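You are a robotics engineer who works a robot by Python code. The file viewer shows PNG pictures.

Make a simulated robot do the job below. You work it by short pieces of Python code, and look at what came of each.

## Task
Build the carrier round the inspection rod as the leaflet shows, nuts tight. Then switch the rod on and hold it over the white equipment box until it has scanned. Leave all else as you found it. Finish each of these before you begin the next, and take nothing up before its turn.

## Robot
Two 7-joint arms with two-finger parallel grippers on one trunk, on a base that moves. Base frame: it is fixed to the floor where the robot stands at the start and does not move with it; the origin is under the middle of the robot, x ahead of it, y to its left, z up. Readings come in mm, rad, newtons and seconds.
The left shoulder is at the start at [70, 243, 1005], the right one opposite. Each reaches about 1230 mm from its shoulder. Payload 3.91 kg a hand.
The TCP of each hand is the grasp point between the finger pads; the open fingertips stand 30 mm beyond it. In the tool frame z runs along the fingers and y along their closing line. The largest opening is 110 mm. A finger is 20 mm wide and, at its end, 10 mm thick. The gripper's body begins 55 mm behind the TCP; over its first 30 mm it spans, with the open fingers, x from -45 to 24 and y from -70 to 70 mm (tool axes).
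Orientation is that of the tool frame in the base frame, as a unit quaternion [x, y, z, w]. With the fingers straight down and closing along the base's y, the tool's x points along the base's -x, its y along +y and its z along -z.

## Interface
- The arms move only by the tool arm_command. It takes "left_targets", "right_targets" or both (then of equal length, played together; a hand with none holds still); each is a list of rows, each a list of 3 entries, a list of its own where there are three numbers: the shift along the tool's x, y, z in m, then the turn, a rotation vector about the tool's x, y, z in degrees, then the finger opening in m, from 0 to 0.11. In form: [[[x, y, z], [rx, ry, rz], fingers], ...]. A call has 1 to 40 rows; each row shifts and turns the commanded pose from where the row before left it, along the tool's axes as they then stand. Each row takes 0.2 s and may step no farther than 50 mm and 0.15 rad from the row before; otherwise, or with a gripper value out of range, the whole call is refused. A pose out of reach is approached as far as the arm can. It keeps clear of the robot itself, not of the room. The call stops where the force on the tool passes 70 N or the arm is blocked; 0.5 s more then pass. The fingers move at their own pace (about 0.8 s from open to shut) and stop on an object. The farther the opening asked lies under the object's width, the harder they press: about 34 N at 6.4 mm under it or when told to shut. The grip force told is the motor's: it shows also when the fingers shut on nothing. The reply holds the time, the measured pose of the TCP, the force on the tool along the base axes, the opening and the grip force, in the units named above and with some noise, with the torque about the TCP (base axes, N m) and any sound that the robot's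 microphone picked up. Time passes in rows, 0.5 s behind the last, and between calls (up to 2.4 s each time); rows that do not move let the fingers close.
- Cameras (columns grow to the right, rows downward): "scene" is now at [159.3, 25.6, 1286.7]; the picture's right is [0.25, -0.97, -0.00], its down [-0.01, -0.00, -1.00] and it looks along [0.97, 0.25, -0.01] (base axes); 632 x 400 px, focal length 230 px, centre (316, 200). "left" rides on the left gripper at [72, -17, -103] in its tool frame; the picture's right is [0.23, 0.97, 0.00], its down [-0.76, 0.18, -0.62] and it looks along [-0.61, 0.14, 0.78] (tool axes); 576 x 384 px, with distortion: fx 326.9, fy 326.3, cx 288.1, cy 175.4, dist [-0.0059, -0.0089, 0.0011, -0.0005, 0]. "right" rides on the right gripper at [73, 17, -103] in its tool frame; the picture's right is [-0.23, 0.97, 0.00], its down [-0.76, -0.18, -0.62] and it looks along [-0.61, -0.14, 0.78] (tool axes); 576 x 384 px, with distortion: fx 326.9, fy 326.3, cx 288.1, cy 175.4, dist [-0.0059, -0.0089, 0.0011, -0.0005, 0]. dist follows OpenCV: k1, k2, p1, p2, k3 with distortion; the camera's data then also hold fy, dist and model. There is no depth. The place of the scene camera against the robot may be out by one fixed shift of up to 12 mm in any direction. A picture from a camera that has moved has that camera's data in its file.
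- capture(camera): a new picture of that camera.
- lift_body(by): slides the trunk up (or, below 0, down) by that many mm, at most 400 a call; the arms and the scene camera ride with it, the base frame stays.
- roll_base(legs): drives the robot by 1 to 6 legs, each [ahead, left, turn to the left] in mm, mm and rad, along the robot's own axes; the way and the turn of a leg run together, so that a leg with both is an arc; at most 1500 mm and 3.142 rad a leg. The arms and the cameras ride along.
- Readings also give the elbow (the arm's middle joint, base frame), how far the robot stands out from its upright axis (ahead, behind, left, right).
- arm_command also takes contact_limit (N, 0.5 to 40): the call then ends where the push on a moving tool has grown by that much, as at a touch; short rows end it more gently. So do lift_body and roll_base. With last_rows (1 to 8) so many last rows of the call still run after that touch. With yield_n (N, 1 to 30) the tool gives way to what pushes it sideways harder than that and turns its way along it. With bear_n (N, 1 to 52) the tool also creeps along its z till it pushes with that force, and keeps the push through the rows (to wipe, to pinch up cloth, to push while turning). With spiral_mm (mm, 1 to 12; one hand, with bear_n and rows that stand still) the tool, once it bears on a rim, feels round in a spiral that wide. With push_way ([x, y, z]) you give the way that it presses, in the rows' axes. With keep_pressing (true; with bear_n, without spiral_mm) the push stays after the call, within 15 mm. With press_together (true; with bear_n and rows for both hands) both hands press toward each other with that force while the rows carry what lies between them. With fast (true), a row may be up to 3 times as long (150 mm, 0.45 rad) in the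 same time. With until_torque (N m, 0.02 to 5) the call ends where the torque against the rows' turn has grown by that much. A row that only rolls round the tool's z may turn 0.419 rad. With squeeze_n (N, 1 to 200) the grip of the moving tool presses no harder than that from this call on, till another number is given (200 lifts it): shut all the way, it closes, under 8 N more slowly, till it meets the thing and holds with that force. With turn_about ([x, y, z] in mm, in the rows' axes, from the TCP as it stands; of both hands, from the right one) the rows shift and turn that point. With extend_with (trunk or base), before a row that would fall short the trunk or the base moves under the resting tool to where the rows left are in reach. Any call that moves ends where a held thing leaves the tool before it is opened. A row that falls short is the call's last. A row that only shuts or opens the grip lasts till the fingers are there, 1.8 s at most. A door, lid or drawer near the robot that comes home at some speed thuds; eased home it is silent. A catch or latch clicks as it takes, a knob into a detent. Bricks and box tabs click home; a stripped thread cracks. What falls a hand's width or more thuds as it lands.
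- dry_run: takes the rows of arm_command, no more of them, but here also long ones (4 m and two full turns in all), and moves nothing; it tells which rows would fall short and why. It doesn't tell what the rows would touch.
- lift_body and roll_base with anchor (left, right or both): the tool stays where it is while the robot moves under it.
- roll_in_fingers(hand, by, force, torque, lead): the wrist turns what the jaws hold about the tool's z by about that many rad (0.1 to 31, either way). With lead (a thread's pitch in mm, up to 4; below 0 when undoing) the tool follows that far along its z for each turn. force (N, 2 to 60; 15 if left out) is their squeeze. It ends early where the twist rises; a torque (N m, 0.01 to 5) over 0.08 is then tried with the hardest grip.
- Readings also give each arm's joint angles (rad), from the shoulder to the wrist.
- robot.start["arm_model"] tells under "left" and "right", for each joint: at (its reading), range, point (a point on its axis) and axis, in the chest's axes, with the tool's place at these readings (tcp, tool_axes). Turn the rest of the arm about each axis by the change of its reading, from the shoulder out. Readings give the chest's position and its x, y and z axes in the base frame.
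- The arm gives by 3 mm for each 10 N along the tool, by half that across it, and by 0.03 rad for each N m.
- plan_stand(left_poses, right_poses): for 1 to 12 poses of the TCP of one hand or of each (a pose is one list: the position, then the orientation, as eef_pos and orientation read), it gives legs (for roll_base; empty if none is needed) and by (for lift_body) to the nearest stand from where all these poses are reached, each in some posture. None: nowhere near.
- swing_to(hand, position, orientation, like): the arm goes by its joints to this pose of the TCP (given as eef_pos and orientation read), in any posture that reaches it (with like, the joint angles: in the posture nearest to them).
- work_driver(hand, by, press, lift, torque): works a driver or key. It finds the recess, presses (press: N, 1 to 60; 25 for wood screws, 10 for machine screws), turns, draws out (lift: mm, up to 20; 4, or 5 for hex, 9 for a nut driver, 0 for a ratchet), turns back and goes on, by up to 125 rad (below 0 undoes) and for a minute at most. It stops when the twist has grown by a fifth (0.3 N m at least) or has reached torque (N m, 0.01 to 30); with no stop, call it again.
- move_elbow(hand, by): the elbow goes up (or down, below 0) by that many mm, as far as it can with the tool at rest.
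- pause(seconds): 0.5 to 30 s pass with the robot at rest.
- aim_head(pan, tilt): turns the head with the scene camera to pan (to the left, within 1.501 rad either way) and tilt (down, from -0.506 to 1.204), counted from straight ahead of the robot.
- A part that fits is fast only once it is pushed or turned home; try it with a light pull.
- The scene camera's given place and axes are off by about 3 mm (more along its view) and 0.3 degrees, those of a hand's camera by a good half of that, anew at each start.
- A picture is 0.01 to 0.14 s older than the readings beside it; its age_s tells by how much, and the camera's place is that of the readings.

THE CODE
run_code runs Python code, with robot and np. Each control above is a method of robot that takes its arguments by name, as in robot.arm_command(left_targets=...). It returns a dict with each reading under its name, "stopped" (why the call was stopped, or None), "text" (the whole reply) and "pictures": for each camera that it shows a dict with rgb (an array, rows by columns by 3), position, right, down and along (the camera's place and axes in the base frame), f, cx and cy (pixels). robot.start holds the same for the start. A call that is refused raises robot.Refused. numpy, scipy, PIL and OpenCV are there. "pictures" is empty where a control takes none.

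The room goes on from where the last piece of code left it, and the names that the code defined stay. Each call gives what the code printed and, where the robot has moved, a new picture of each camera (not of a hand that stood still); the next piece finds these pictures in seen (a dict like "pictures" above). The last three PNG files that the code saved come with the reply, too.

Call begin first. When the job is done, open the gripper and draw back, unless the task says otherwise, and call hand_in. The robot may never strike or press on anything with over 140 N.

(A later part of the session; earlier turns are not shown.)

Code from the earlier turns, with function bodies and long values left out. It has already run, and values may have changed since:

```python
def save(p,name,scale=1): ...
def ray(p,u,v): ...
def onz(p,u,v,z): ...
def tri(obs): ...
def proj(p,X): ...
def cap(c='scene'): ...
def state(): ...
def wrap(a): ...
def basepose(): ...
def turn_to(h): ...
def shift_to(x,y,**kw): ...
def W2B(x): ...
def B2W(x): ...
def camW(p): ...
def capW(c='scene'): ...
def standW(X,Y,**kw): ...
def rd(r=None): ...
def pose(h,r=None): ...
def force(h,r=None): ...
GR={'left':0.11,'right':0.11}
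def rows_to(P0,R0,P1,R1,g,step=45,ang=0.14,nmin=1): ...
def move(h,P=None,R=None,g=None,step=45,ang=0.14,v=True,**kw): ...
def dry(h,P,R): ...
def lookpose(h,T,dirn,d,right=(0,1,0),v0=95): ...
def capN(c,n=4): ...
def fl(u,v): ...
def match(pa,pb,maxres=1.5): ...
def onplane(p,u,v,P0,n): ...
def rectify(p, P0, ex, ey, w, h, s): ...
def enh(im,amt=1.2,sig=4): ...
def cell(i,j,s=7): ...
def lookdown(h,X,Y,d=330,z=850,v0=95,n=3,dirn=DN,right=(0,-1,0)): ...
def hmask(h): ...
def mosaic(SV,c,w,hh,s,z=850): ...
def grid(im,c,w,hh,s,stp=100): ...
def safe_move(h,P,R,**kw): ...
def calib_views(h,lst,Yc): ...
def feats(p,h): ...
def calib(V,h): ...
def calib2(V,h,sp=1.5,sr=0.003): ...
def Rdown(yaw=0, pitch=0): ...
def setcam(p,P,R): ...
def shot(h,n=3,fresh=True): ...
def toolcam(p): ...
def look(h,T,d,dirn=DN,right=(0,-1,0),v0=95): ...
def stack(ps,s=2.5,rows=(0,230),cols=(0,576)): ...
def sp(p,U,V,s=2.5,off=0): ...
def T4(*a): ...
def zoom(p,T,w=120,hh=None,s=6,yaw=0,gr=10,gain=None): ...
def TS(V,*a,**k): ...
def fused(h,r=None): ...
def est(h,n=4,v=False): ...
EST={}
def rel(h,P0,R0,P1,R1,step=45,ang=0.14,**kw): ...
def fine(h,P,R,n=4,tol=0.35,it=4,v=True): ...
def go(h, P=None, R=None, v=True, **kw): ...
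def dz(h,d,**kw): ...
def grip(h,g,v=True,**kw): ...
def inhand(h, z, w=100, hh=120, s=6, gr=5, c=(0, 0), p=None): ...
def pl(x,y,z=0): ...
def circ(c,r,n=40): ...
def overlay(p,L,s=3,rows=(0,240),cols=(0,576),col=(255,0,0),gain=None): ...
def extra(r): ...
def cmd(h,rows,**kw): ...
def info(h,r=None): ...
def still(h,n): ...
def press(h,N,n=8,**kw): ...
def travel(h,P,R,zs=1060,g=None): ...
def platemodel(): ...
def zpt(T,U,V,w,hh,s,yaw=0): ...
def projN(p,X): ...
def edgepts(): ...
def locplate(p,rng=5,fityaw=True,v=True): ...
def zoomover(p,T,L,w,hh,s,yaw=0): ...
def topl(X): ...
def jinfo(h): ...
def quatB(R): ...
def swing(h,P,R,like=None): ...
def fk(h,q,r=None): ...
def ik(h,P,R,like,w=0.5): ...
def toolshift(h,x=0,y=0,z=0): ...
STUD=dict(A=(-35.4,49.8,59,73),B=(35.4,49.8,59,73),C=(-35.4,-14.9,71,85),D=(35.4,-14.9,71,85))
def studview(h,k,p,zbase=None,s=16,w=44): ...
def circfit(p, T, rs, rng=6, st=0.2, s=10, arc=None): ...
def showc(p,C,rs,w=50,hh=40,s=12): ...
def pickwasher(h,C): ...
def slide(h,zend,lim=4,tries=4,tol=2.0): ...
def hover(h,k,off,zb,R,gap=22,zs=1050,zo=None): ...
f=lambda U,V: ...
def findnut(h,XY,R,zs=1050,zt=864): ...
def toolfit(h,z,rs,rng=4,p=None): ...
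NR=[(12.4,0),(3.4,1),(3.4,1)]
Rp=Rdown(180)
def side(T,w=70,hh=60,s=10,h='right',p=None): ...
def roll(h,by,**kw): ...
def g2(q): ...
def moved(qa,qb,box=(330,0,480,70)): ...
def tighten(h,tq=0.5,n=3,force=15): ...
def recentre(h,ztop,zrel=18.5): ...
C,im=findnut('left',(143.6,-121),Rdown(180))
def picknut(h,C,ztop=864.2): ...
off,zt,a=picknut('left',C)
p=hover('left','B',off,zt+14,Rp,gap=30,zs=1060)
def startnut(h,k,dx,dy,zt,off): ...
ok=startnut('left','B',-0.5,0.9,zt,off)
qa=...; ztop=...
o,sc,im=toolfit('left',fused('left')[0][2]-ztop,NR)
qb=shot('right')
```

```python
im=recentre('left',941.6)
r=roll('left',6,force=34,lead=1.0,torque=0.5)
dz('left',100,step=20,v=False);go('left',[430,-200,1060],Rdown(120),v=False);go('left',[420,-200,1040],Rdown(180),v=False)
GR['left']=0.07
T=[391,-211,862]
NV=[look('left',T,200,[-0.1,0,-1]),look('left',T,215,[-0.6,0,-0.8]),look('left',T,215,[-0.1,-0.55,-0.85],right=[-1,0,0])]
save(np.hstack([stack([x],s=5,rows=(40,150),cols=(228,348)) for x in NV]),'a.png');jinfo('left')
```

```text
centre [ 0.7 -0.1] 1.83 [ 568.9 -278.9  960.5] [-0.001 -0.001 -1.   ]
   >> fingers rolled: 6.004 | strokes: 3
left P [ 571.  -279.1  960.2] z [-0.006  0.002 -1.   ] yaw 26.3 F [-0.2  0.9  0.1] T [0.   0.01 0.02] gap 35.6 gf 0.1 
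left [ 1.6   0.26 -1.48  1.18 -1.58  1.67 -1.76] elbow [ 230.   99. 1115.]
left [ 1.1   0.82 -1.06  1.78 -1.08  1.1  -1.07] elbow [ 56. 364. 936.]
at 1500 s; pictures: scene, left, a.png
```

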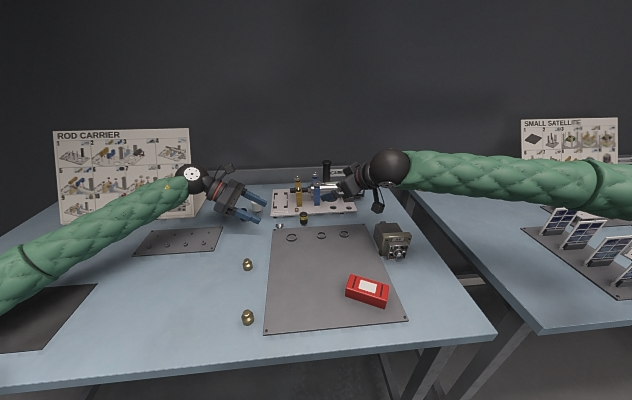

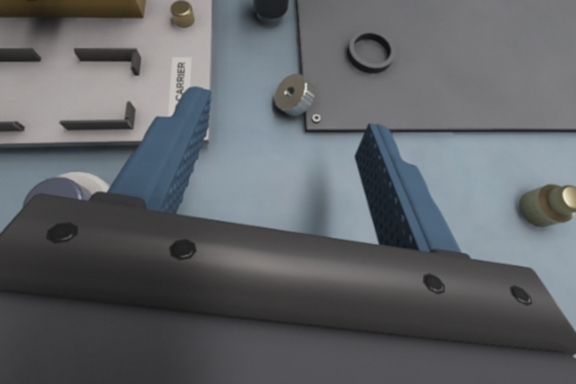

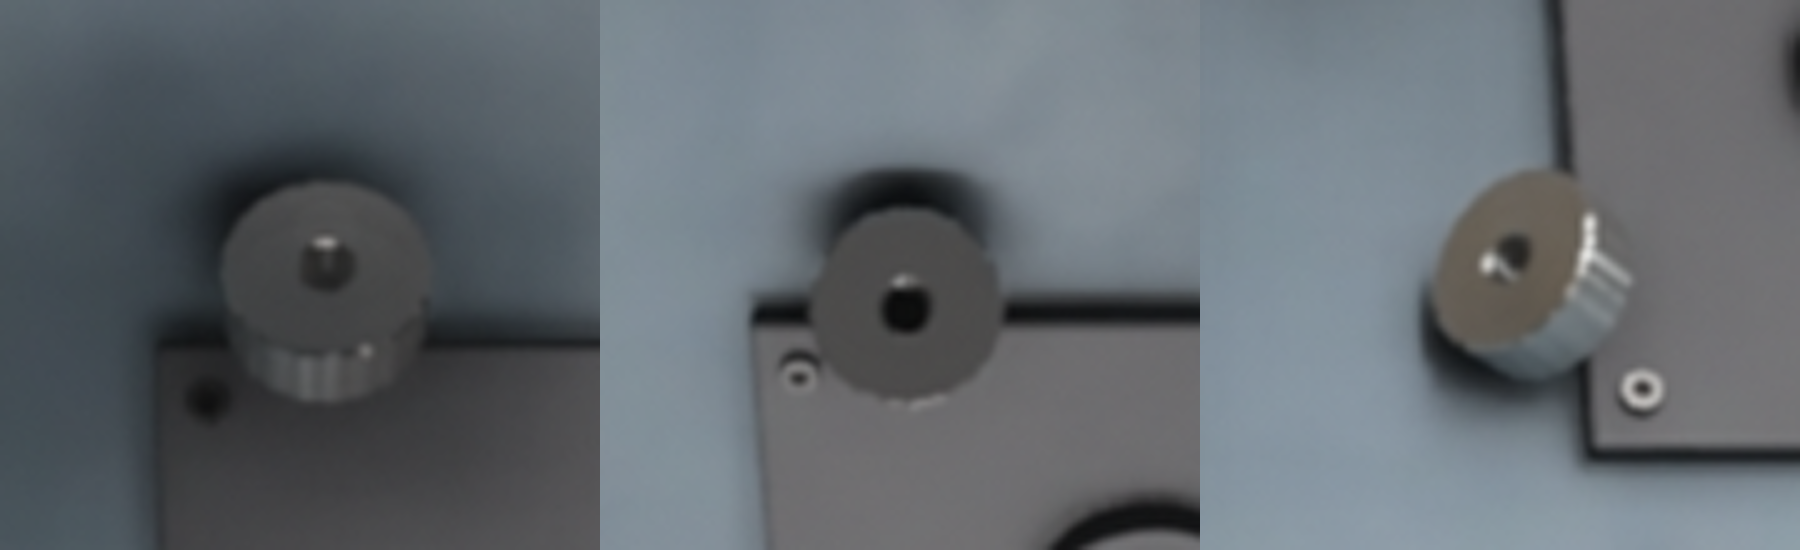

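```python
EST['left']=fused('left');go('left',EST['left'][0]+[0,0,100]);go('left',[420,-180,1050],Rdown(120));jinfo('left')
f=lambda U,V:((U+.5)/5-.5+228,(V+.5)/5-.5+40)
X4,res=tri([(NV[0],*f(326,265)),(NV[1],*f(306,306)),(NV[2],*f(306,258))]);print(X4,res)
def circ3(c,a,r,n=40):
    a=np.array(a,float)/np.linalg.norm(a);u=np.cross(a,[0,1,0.01]);u/=np.linalg.norm(u);v=np.cross(a,u)
    return [np.array(c)+r*(u*np.cos(t)+v*np.sin(t)) for t in np.linspace(0,2*np.pi,n)]
ims=[]
for tl in (33,40):
    a=np.array([np.sin(np.radians(tl)),0,np.cos(np.radians(tl))])
    L=[circ3(X4,a,12.3),circ3(X4-10*a,a,12.3),circ3(X4,a,3.3)]
    ims.append(np.hstack([overlay(x,L,s=7,rows=(60,130),cols=(253,323)) for x in NV]))
save(np.vstack(ims),'a.png')
```

```text
left P [ 399.6 -138.9 1024.7] z [-0.087 -0.844 -0.53 ] yaw 80.2 F [-0.2  0.3  0.4] T [-0.   -0.01  0.02] gap 70.7 gf 0.0 
left P [ 419.2 -179.6 1051.4] z [ 0.005  0.007 -1.   ] yaw 119.6 F [ 0.4 -0.7 -0.4] T [-0.02  0.01  0.  ] gap 70.7 gf 0.1 
left [ 1.68  0.57 -1.44  1.69 -1.47  1.75  0.09] elbow [ 171.  250. 1156.]
[ 390.683 -212.209  864.898] [0.4, 0.3, 0.1]
at 1504 s; pictures: scene, left, a.png
```

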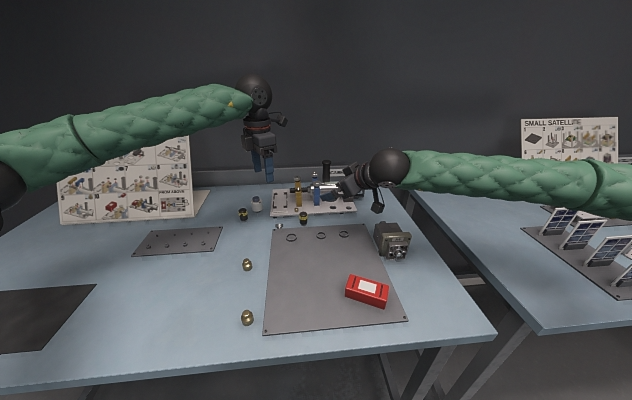

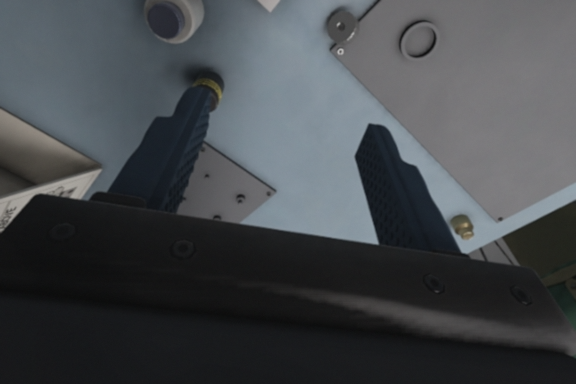

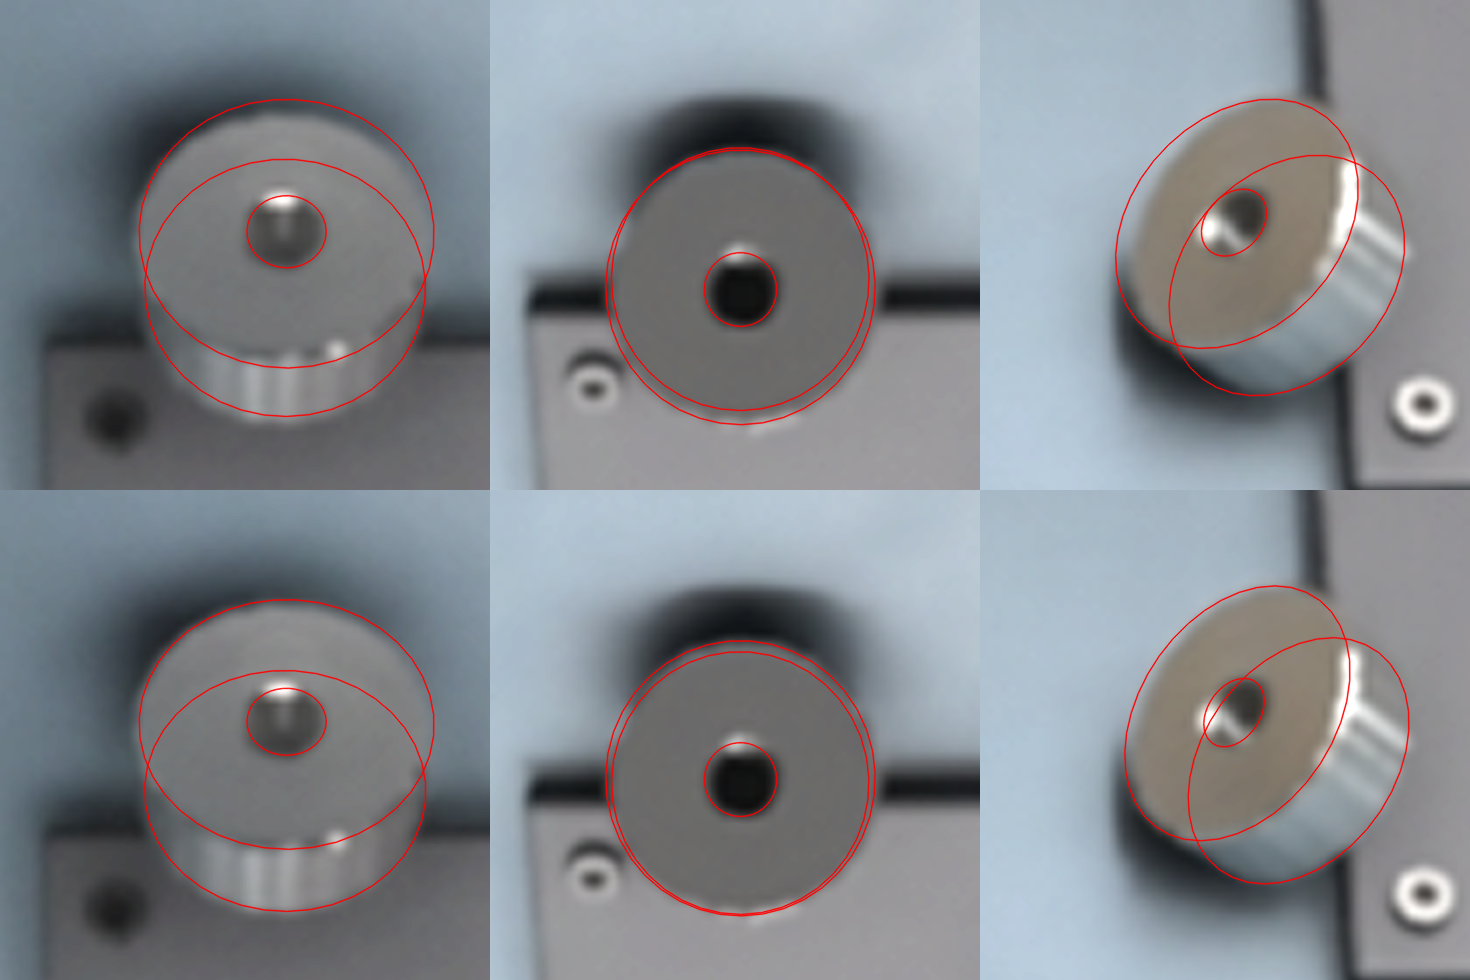

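```python
R4=Rdown(0,-33);a=np.array([np.sin(np.radians(41)),0,np.cos(np.radians(41))]);print(R4[:,2])
K=X4+[-0.3,0,0]-5*a   # knurl centre
P4=K-26*R4[:,2]
go('left',[440,-190,1050],Rdown(40),v=False);GR['left']=0.04
print(dry('left',P4-R4[:,2]*130,R4));go('left',P4-R4[:,2]*130,R4);jinfo('left')
print(dry('left',P4,R4))
go('left',P4-R4[:,2]*25,R4,step=15,contact_limit=4);fine('left',P4-R4[:,2]*25,R4,it=2);jinfo('left')
p=setcam(shot('left'),*EST['left'])
save(overlay(p,[circ3(X4,a,12.3),circ3(X4,a,3.3)],s=8,rows=(50,170),cols=(208,368)),'a.png')
```

```text
[-0.545  0.    -0.839]
every row is in reach
left P [ 474.2 -212.3  993.4] z [-0.544  0.002 -0.839] yaw -0.0 F [-0.2  0.5 -0.1] T [ 0.01 -0.03 -0.03] gap 39.9 gf 0.0 
left [ 1.73  0.36 -1.71  1.23 -0.96  1.9  -2.21] elbow [ 210.  144. 1170.]
every row is in reach
left P [ 415.6 -212.8  904. ] z [-0.543  0.    -0.84 ] yaw 0.0 F [-0.1  0.5 -0.1] T [ 0.02 -0.03 -0.01] gap 39.9 gf 0.0 
fine 0 [-0.53 -0.46 -0.35] 0.11
left [ 1.7   0.42 -1.82  1.43 -0.96  1.72 -2.16] elbow [ 202.  178. 1152.]
at 1518 s; pictures: scene, left, a.png
```

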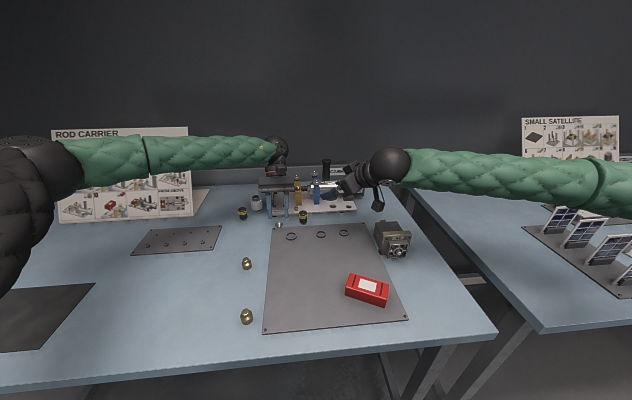

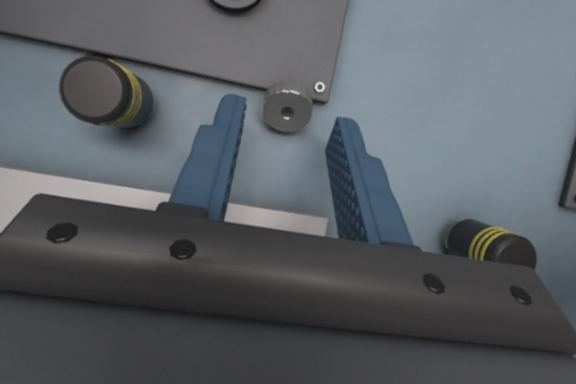

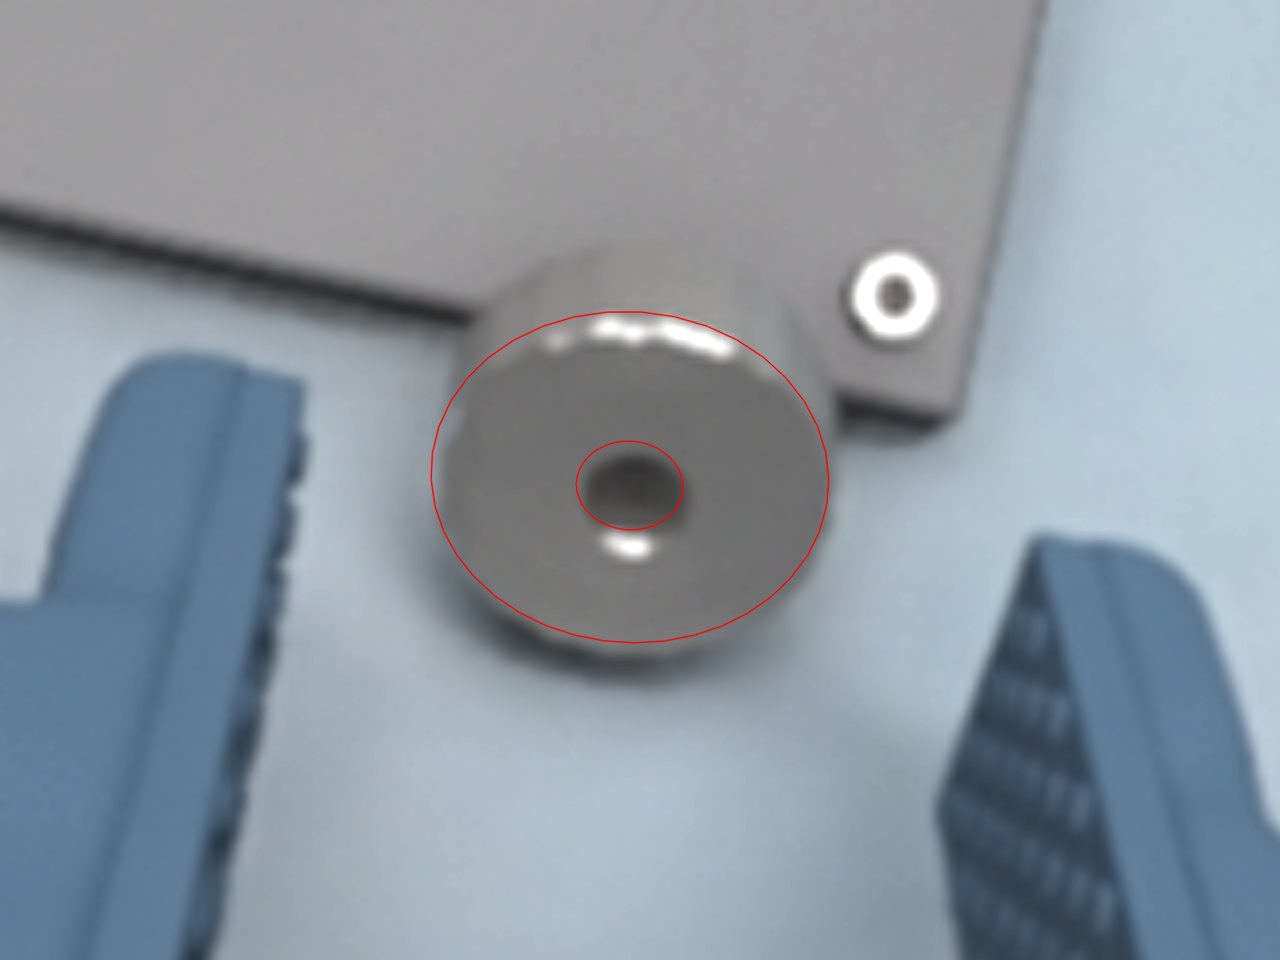

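```python
go('left',toolshift('left',-0.8,0.3,25),step=4,contact_limit=3)
grip('left',0.0,squeeze_n=20)
go('left',toolshift('left',0,0,-70),step=10)
a=inhand('left',21,50,40,12)
R5=Rdown(0,8)
go('left',[400,-170,1000],R5,v=False);go('left',[340,-110,960],R5,v=False);EST['left']=fused('left');go('left',[340,-110,897],R5,step=15,v=False)
r=dz('left',-16,step=1.5,contact_limit=3)
b=inhand('left',21,50,40,12)
grip('left',0.042);dz('left',25,step=10,v=False)
p=shot('left');save(np.hstack([a,b,zoom(p,[343,-110,864],50,40,12)]),'a.png')
```

```text
left P [ 401.8 -211.5  882.7] z [-0.544  0.002 -0.839] yaw -0.0 F [-0.5  0.1  0.5] T [-0.02 -0.04  0.04] gap 39.9 gf 0.0 
left P [ 401.9 -211.7  882.9] z [-0.539  0.001 -0.842] yaw 0.1 F [ 2.5 -0.7  1.5] T [ 0.03 -0.   -0.02] gap 23.9 gf 19.5 
left P [ 440.3 -213.9  941. ] z [-0.539  0.001 -0.842] yaw 0.1 F [ 0.4 -0.4 -0.3] T [ 0.02 -0.    0.01] gap 23.8 gf 19.8 
   >> stopped in row 11 (left hand): the force on the tool changed by as much as was asked; the commanded pose now lies on the row's line, as far along as the tool got
left P [ 336.8 -107.7  884. ] z [ 0.14   0.002 -0.99 ] yaw -0.1 F [-0.2 -0.6  0.7] T [-0.02  0.   -0.01] gap 23.8 gf 19.2 STOP
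left P [ 336.9 -107.4  884.1] z [ 0.14   0.002 -0.99 ] yaw -0.1 F [0.6 0.1 0.5] T [-0.02 -0.03 -0.03] gap 42.0 gf 0.0
at 1534 s; pictures: scene, left, a.png
```

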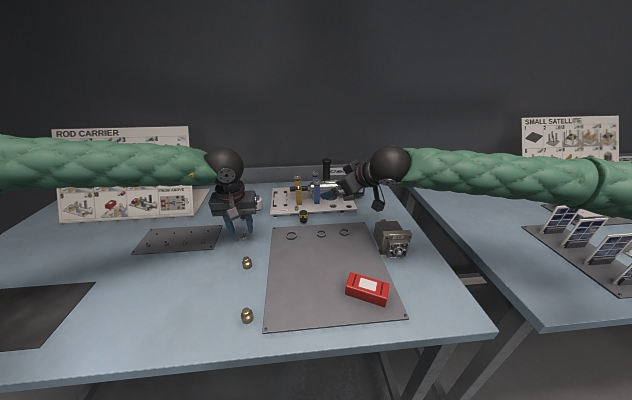

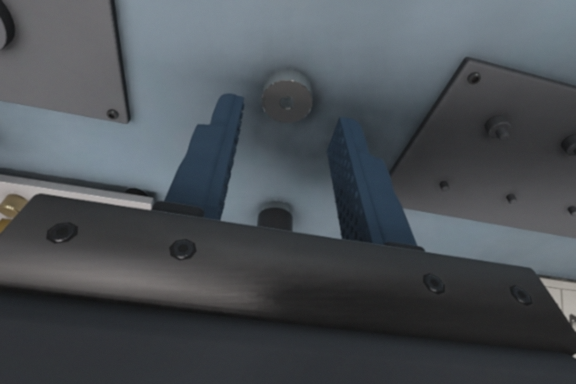

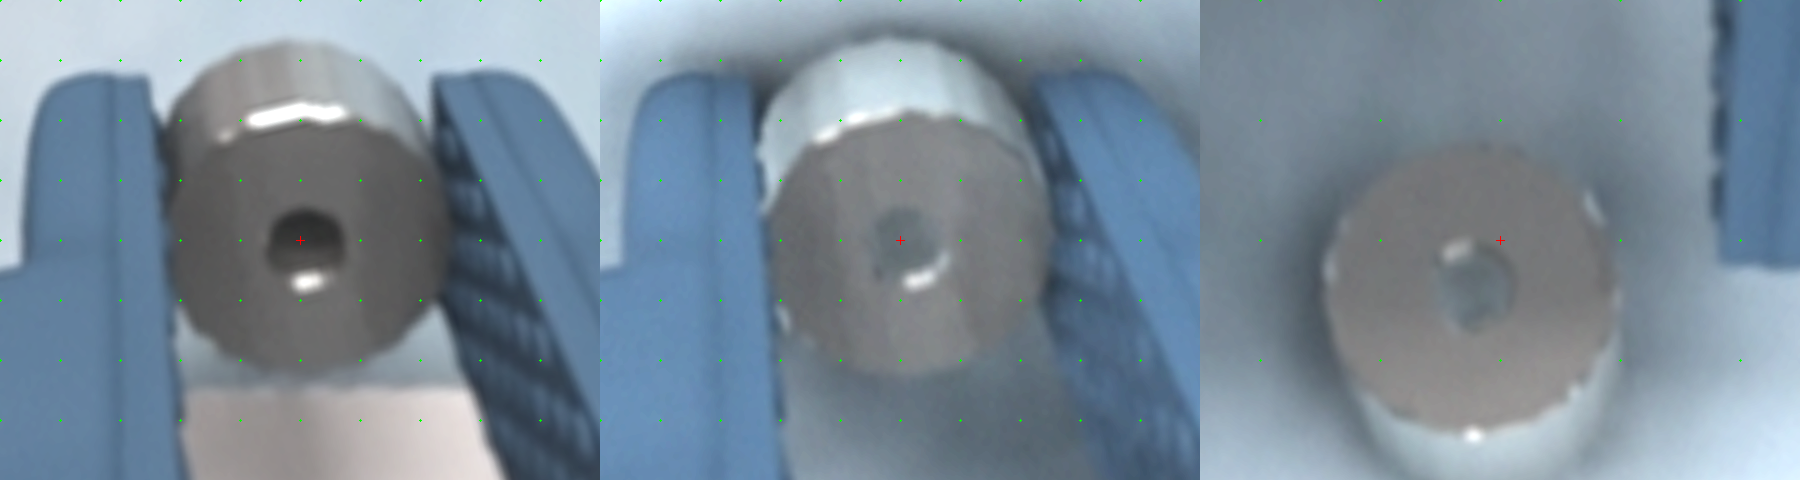

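```python
go('left',[339,-108,970],Rdown(90),v=False);go('left',[339,-108,970],Rdown(180),v=False)
C,im=findnut('left',(339,-107.8),Rdown(180),zs=960)
off,zt,a=picknut('left',C)
go('left',[345,-110,1060],v=False)
p=hover('left','A',off,zt+14,Rp,gap=30,zs=1060)
save(np.hstack([im,a]),'a.png');save(studview('left','A',p,zbase=63.3),'c.png')
```

```text
fine 0 [-0.78  0.29 -0.68] 0.28
left [ 1.97  0.71 -2.05  1.97 -1.38  1.26  1.16] elbow [ 104.  321. 1244.]
[ 339.6 -109.   864. ] 2.806479503151907
before [ 0.6 -0.7] 18.98740576792443 2.928611366618722
left P [ 340.7 -107.9  882.7] z [-0.002 -0.001 -1.   ] yaw -179.6 F [ 0.2 -0.  -1.6] T [-0.02 -0.03 -0.01] gap 24.0 gf 20.5 
in hand [-0.5  0.6] 2.857377113391279
fine 1 [ 0.16 -0.85  0.24] 0.17
left [ 1.95  0.31 -1.94  1.41 -1.18  1.39  1.01] elbow [ 193.  120. 1272.]
at 1568 s; pictures: scene, left, a.png, c.png
```

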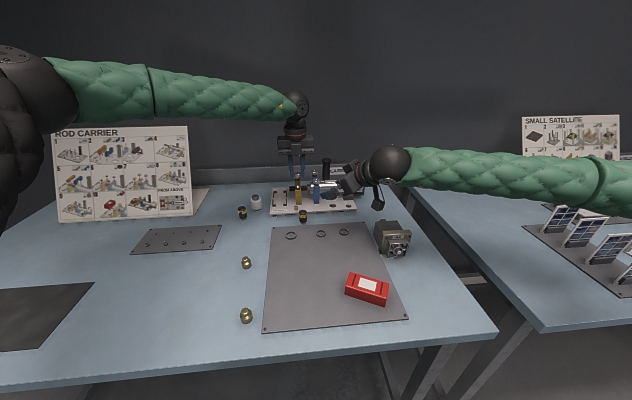

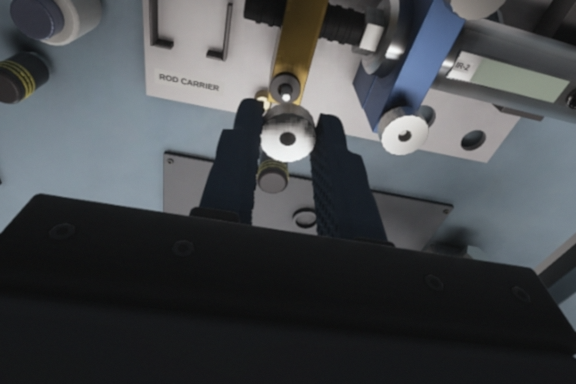

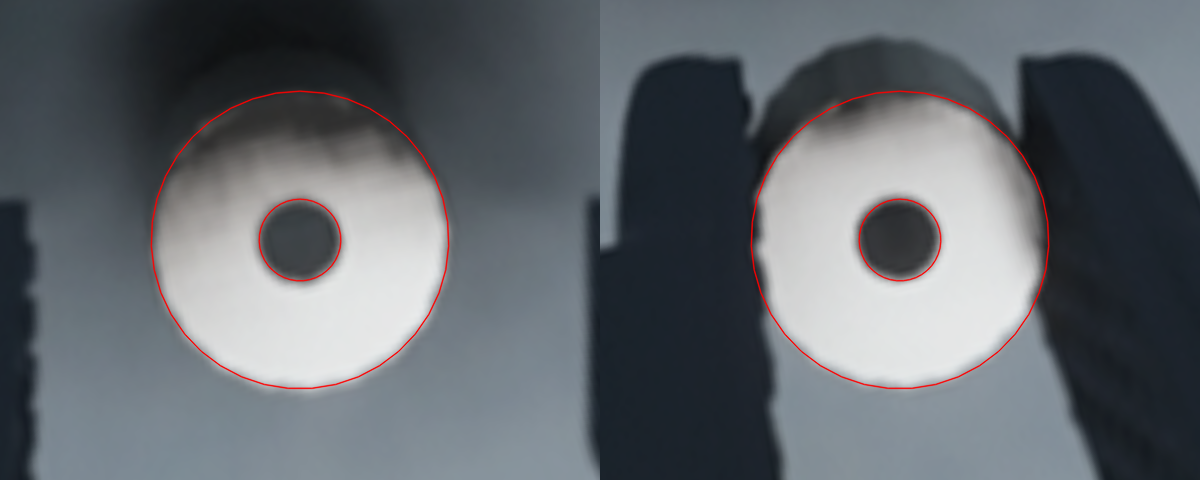

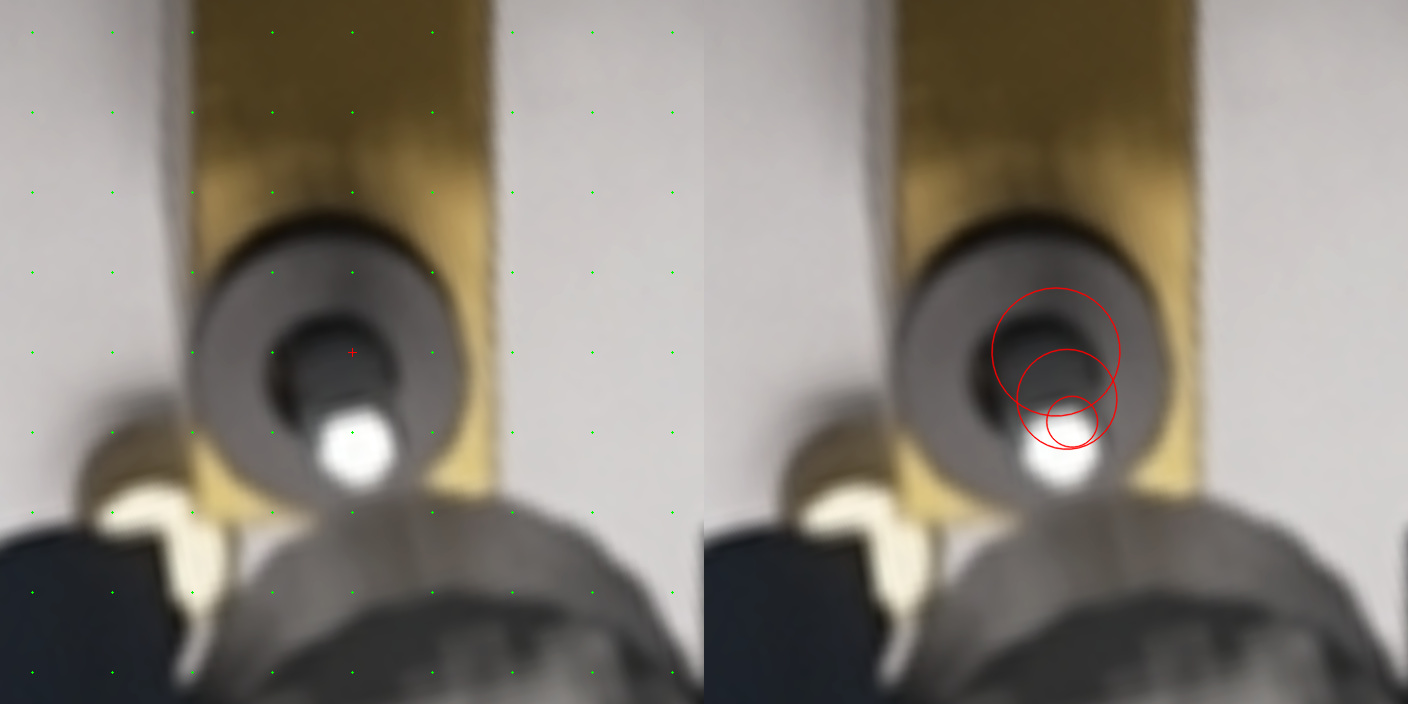

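```python
ok=startnut('left','A',-1.2,-0.65,zt,off)
if ok:
    ztop=EST['left'][0][2]-zt;grip('left',0.035)
    im=recentre('left',ztop)
    o,sc,im=toolfit('left',fused('left')[0][2]-ztop,NR);print(o)
    go('left',toolshift('left',o[0]*0.7,o[1]*0.7,0),v=False)
    qa=shot('right')
    r=tighten('left',n=2,force=20)
    qb=shot('right');print(moved(qa,qb))
    save(np.hstack([side(pl(-35.4,49.8,73),50,40,12,p=x) for x in(qa,qb)]),'a.png')
```

```text
>> stopped in row 10 (left hand): the force on the tool changed by as much as was asked; the commanded pose now lies on the row's line, as far along as the tool got
left P [ 499.3 -279.7  968.8] z [ 0.001 -0.002 -1.   ] yaw -179.9 F [ 0.3  0.1 -0.8] T [ 0.01  0.01 -0.02] gap 24.0 gf 20.4 STOP
left P [ 497.6 -279.   965.8] z [ 0.  0. -1.] yaw -179.9 F [-0.9  4.1  4.5] T [0.05 0.   0.03] gap 24.0 gf 20.5 
sunk 4.853096002660209
left P [ 495.5 -279.1  964.5] z [-0.005  0.004 -1.   ] yaw -23.9 F [-1.9  4.   3.6] T [ 0.2  -0.01  0.02] gap 23.9 gf 20.0 
sunk 5.8527613579738045
left P [ 497.4 -279.5  963.2] z [-0.008  0.01  -1.   ] yaw -23.8 F [ 0.5  0.  -0.4] T [-0.01 -0.02  0.  ] gap 34.6 gf 0.1 
centre [0.1 1.6] 2.39 [ 497.  -281.9  964.2] [-0.002 -0.001 -1.   ]
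[-0.5  0.3]
   >> fingers rolled: 18.85 | strokes: 7
left P [ 497.4 -279.8  960. ] z [ 0.005 -0.002 -1.   ] yaw -23.7 F [-0.3 -0.2 -0.2] T [ 0.02  0.01 -0.02] gap 37.6 gf 0.0 
left [ 1.58  0.35 -1.46  1.44 -1.59  1.68 -2.47] elbow [ 221.  146. 1104.]
   >> fingers rolled: 2.426 | strokes: 3 | stopped: it turns too hard, or the strokes slip, at about 0.32 N m
left P [ 498.7 -278.8  961.4] z [-0.004  0.001 -1.   ] yaw 10.4 F [0.5 0.6 0.2] T [ 0.04 -0.01 -0.02] gap 36.0 gf 0.0 STOP
left [ 1.58  0.35 -1.44  1.43 -1.59  1.7  -1.88] elbow [ 223.  142. 1101.]
total 21.276000000000003
[0.19 0.16]
at 1673 s; pictures: scene, left, a.png
```

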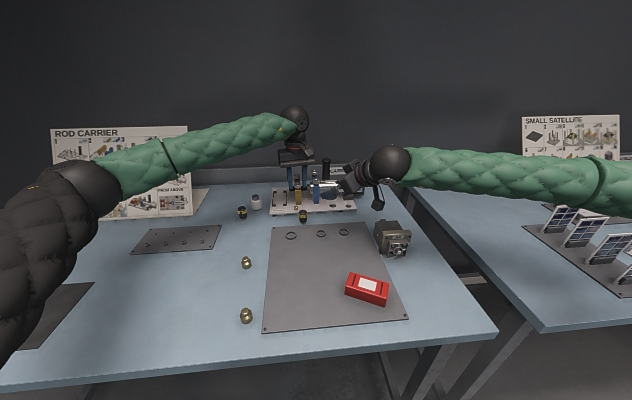

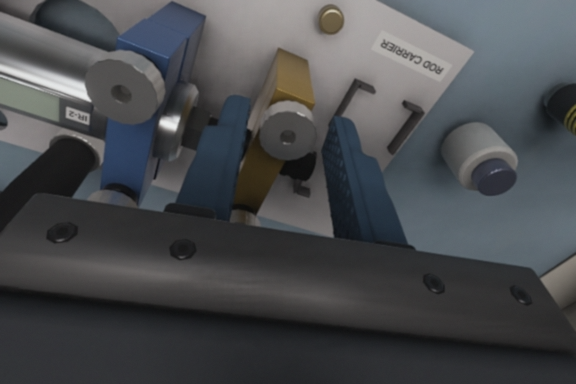

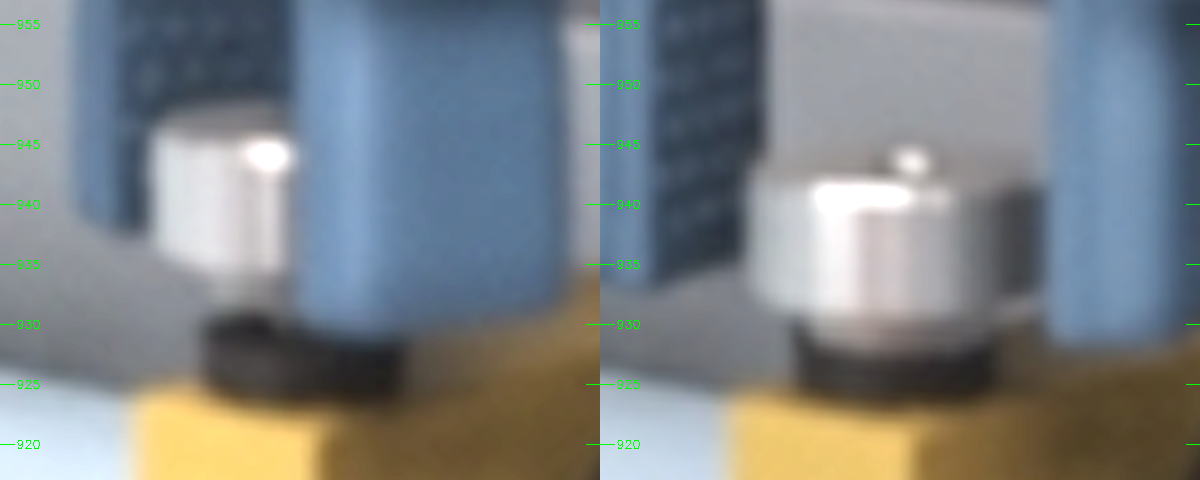

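```python
def stroke(h,deg,rate=12,tq=0.8):
    grip(h,0.0,v=False,squeeze_n=200);n=int(round(deg/rate))
    r=robot.arm_command(**{h+'_targets':[[[0,0,0],[0,0,deg/n],0.0]]*n},until_torque=tq);rd(r);extra(r);T=r[h+'_wrist_torque'][2]
    grip(h,0.036,v=False);return T
def topview(h,R,P,T):
    EST[h]=fused(h);go(h,P,R,v=False);return shot(h,5)
im=recentre('left',941.6,18)
r=roll('left',4,force=34,lead=1.0,torque=0.6)
EST['left']=fused('left');go('left',None,Rdown(30),v=False)
im=recentre('left',941.6,18);P0,R0=EST['left']
ims=[];tops=[]
for deg in (0,40,25,52):
    if deg: print(deg,stroke('left',deg));cmd('left',[[[0,0,0],[0,0,-deg/5],0.036]]*5)
    ims.append(side(pl(-35.4,49.8,73),36,28,12,p=shot('right',6)));tops.append(inhand('left',18,36,36,12,gr=50,p=shot('left',6)))
save(np.vstack([np.hstack(ims),np.hstack(tops)]),'a.png')
```

```text
centre [-0.3 -0.2] 2.16 [ 497.9 -278.6  959.8] [ 0.004  0.002 -1.   ]
   >> fingers rolled: 3.997 | strokes: 3
left P [ 496.8 -279.1  960.3] z [ 0.003 -0.001 -1.   ] yaw 142.0 F [-0.4  0.3  0.2] T [-0.02 -0.01 -0.04] gap 35.3 gf 0.1 
left [ 1.56  0.35 -1.42  1.43 -1.62  1.71  0.42] elbow [ 220.  141. 1087.]
centre [-0.7  1.4] 2.18 [ 497.9 -279.2  960. ] [-0.001  0.002 -1.   ]
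40 0.3
25 0.38
52 0.08
at 1731 s; pictures: scene, left, a.png
```

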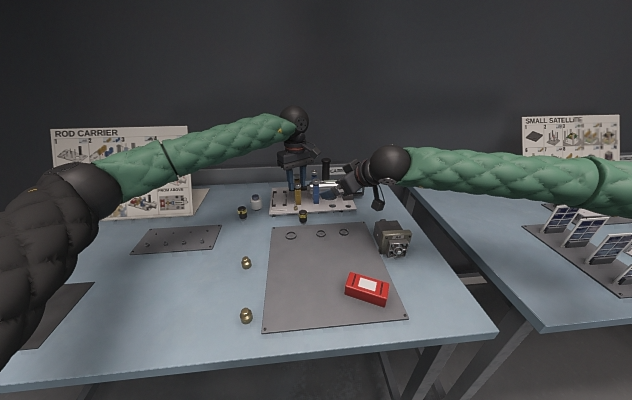

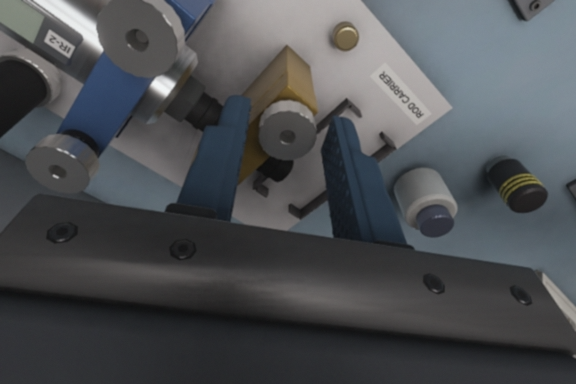

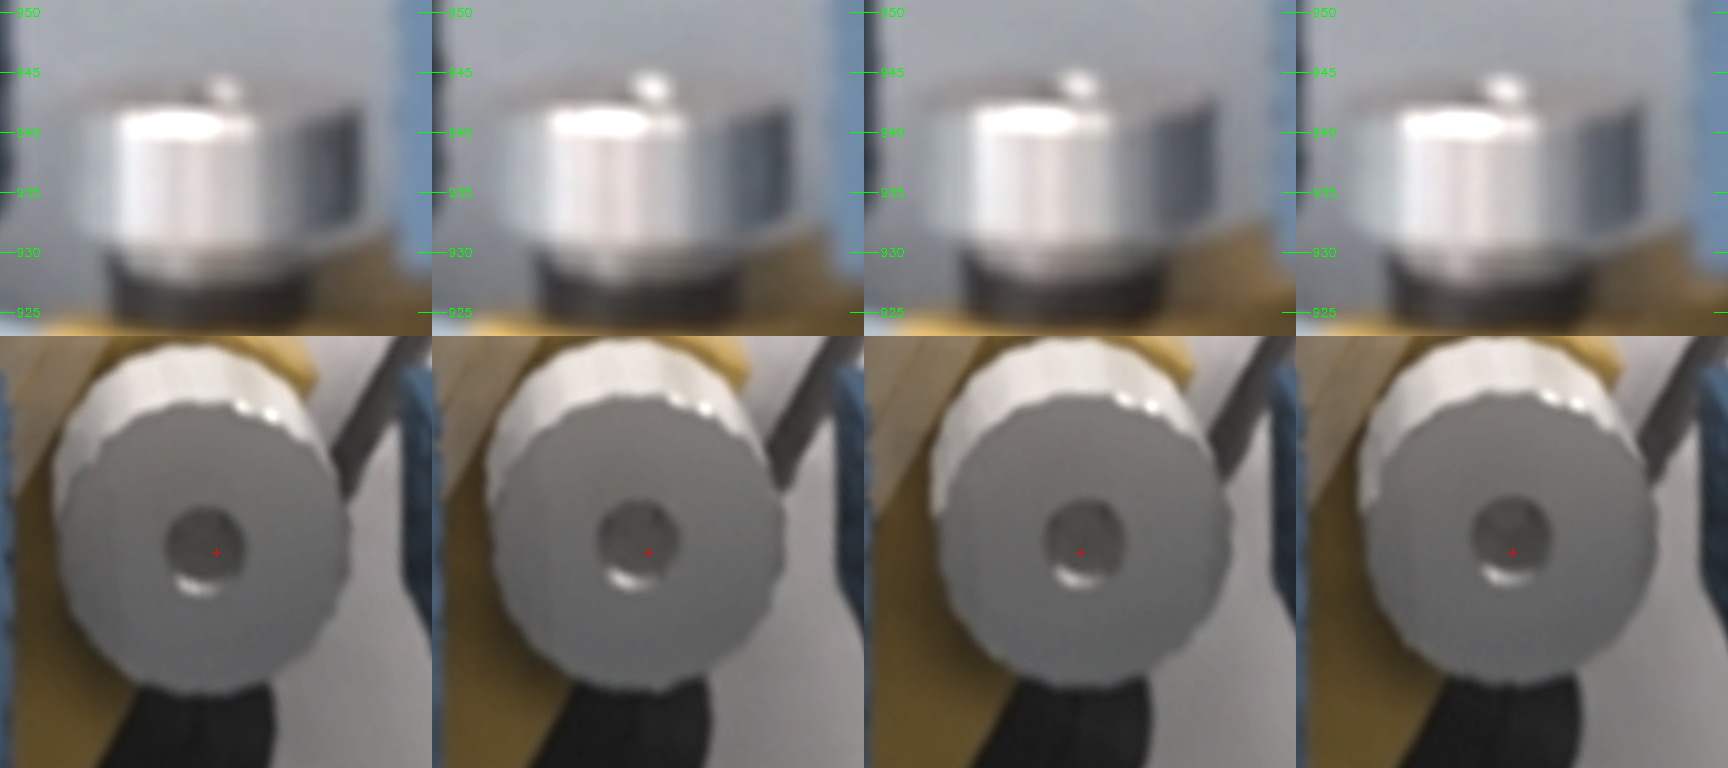

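```python
rowsim=[]
for k in ('B','D','C'):
    x,y,zc,ztip=STUD[k];ztop=864+zc+18.6
    EST['left']=fused('left');go('left',[*EST['left'][0][:2],1010],step=15,v=False)
    GR['left']=0.04;go('left',pl(x,y,1010-864),Rdown(30),v=False)
    P,R=est('left',2);EST['left']=(P,R);go('left',pl(x,y,zc+18.6+36),Rdown(30),step=10,v=False,contact_limit=4)
    P,R=est('left',2);EST['left']=(P,R);o,sc,_=toolfit('left',P[2]-ztop,NR);print(k,o,sc);go('left',toolshift('left',o[0],o[1],0),v=False)
    recentre('left',ztop,18);tops=[]
    for deg in (0,50,31,43):
        if deg: print(deg,stroke('left',deg,rate=15),end='; ');cmd('left',[[[0,0,0],[0,0,-deg/5],0.036]]*5)
        tops.append(inhand('left',18,36,36,11,gr=50,p=shot('left',5)))
    rowsim.append(np.hstack(tops))
save(np.vstack(rowsim),'a.png')
```

```text
B [-1.4  1.4] 2.0753472195511966
centre [0.2 0.1] 1.95 [ 568.1 -277.9  958.8] [ 0.001 -0.001 -1.   ]
50 0.14; 31 0.17; 43 0.01; D [0.3 2.7] 2.067965622838823
centre [-0.   0.1] 2.0 [ 568.6 -342.6  971.9] [-0.003  0.    -1.   ]
50 0.41; 31 0.12; 43 -0.09; C [0.5 4. ] 2.0967601180710567
centre [1.4 0. ] 2.12 [ 497.2 -342.2  971.5] [ 0.001 -0.001 -1.   ]
50 0.09; 31 0.34; 43 0.2;
at 1814 s; pictures: scene, left, a.png
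```

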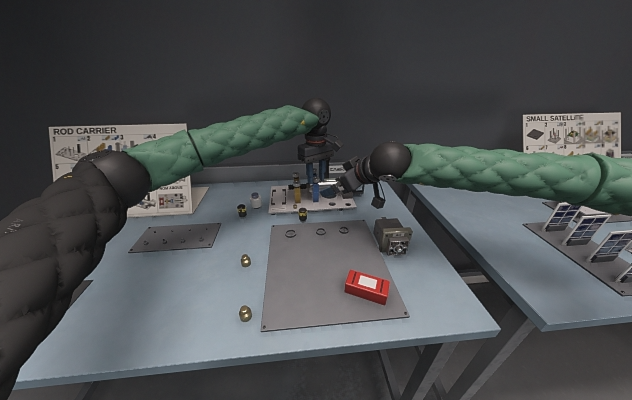

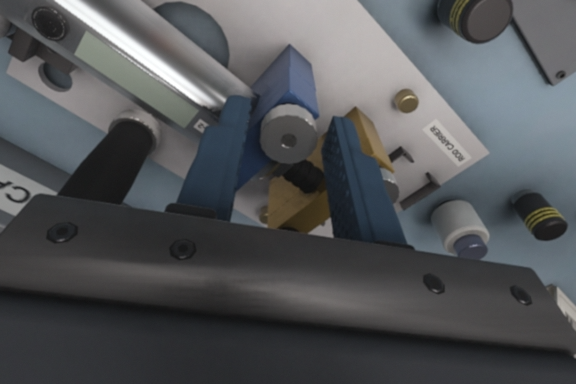

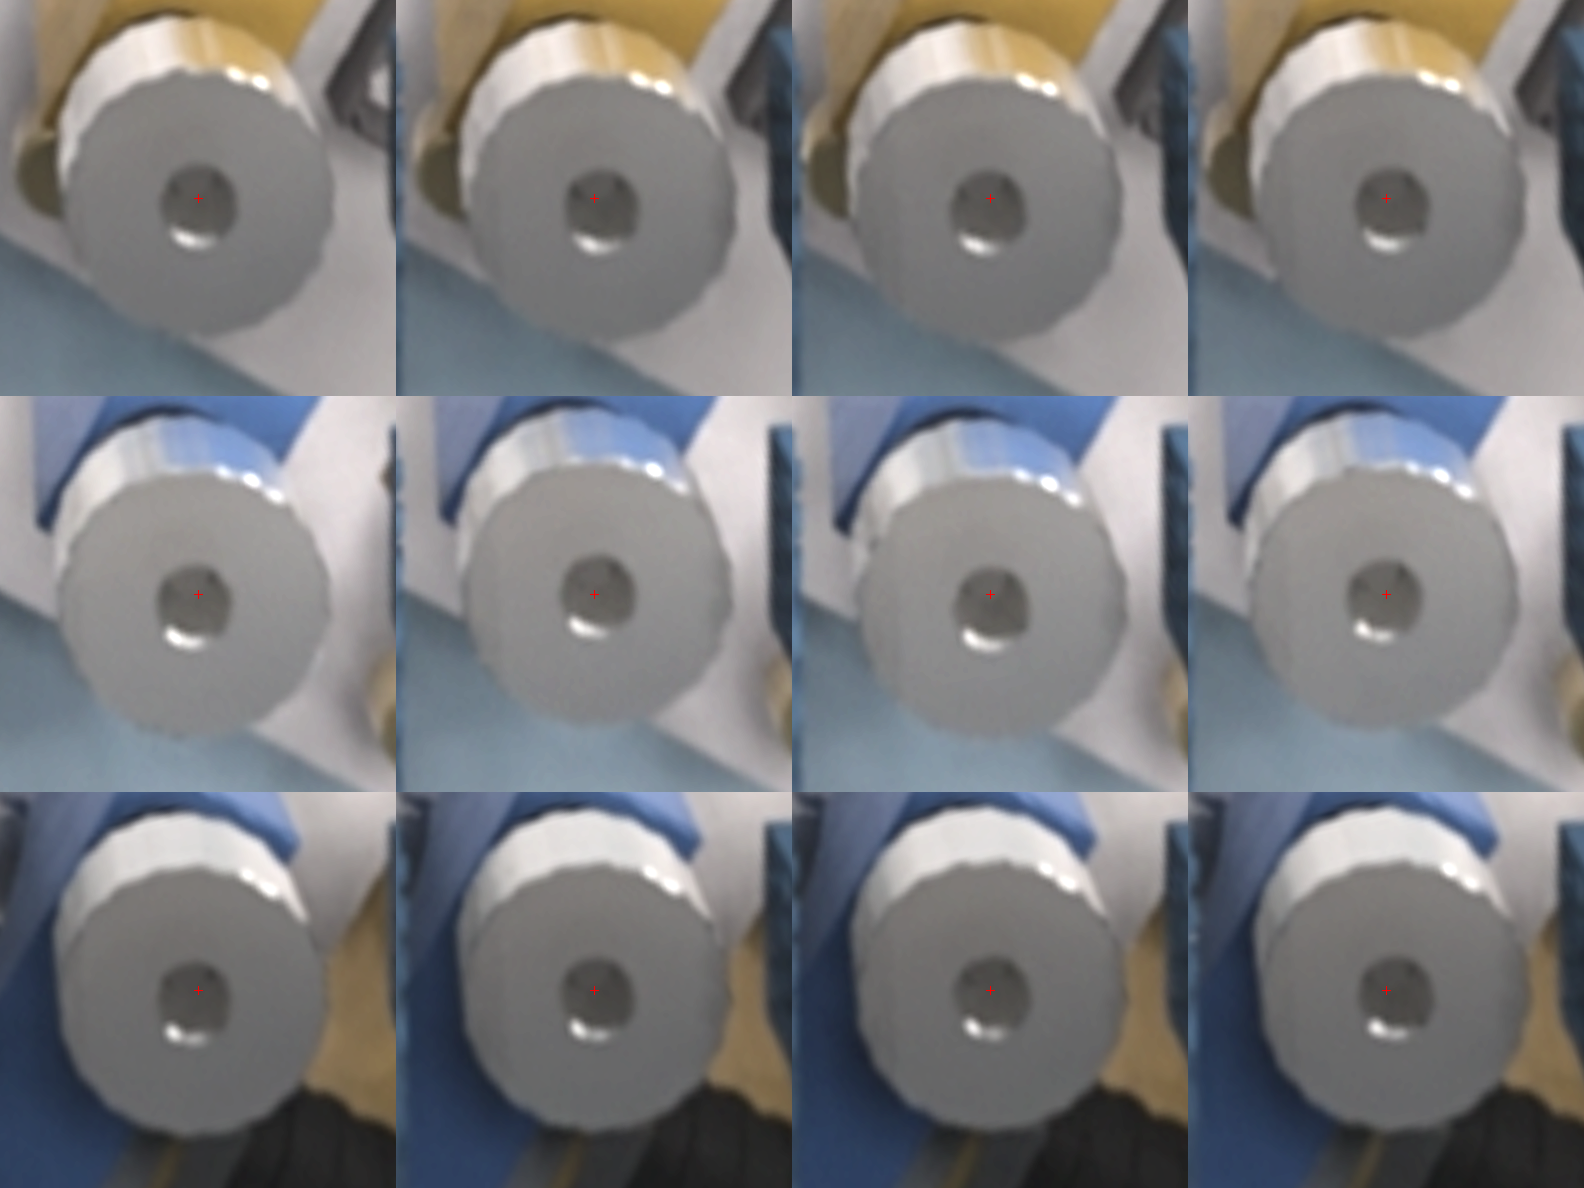

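```python
EST['left']=fused('left');go('left',[*EST['left'][0][:2],1070],step=20,v=False);GR['left']=0.11
go('left',[450,-200,1080],Rdown(110),v=False);go('left',[450,-200,1080],Rdown(180),v=False)
q=look('left',pl(0,-20),330);f1=locplate(q);jinfo('left')
SVW=[look('left',[470,-125,890],260,[-0.05,0,-1]),look('left',[470,-125,890],260,[-0.5,0,-0.87])];jinfo('left')
pr=shot('right')
save(stack(SVW),'a.png')
save(np.hstack([side([498,-135,880],70,80,8,p=pr),side([445,-92,880],70,80,8,p=pr)]),'b.png')
```

```text
plate fit [-2.63  2.65] 0.27 inl 113 / 151 nx 84 ny 29
left [ 1.82  0.29 -1.6   1.5  -1.75  1.47  1.  ] elbow [ 213.  106. 1218.]
left [ 1.76  0.53 -1.62  1.41 -1.36  1.7   0.66] elbow [ 176.  231. 1178.]
at 1827 s; pictures: scene, left, a.png, b.png
```

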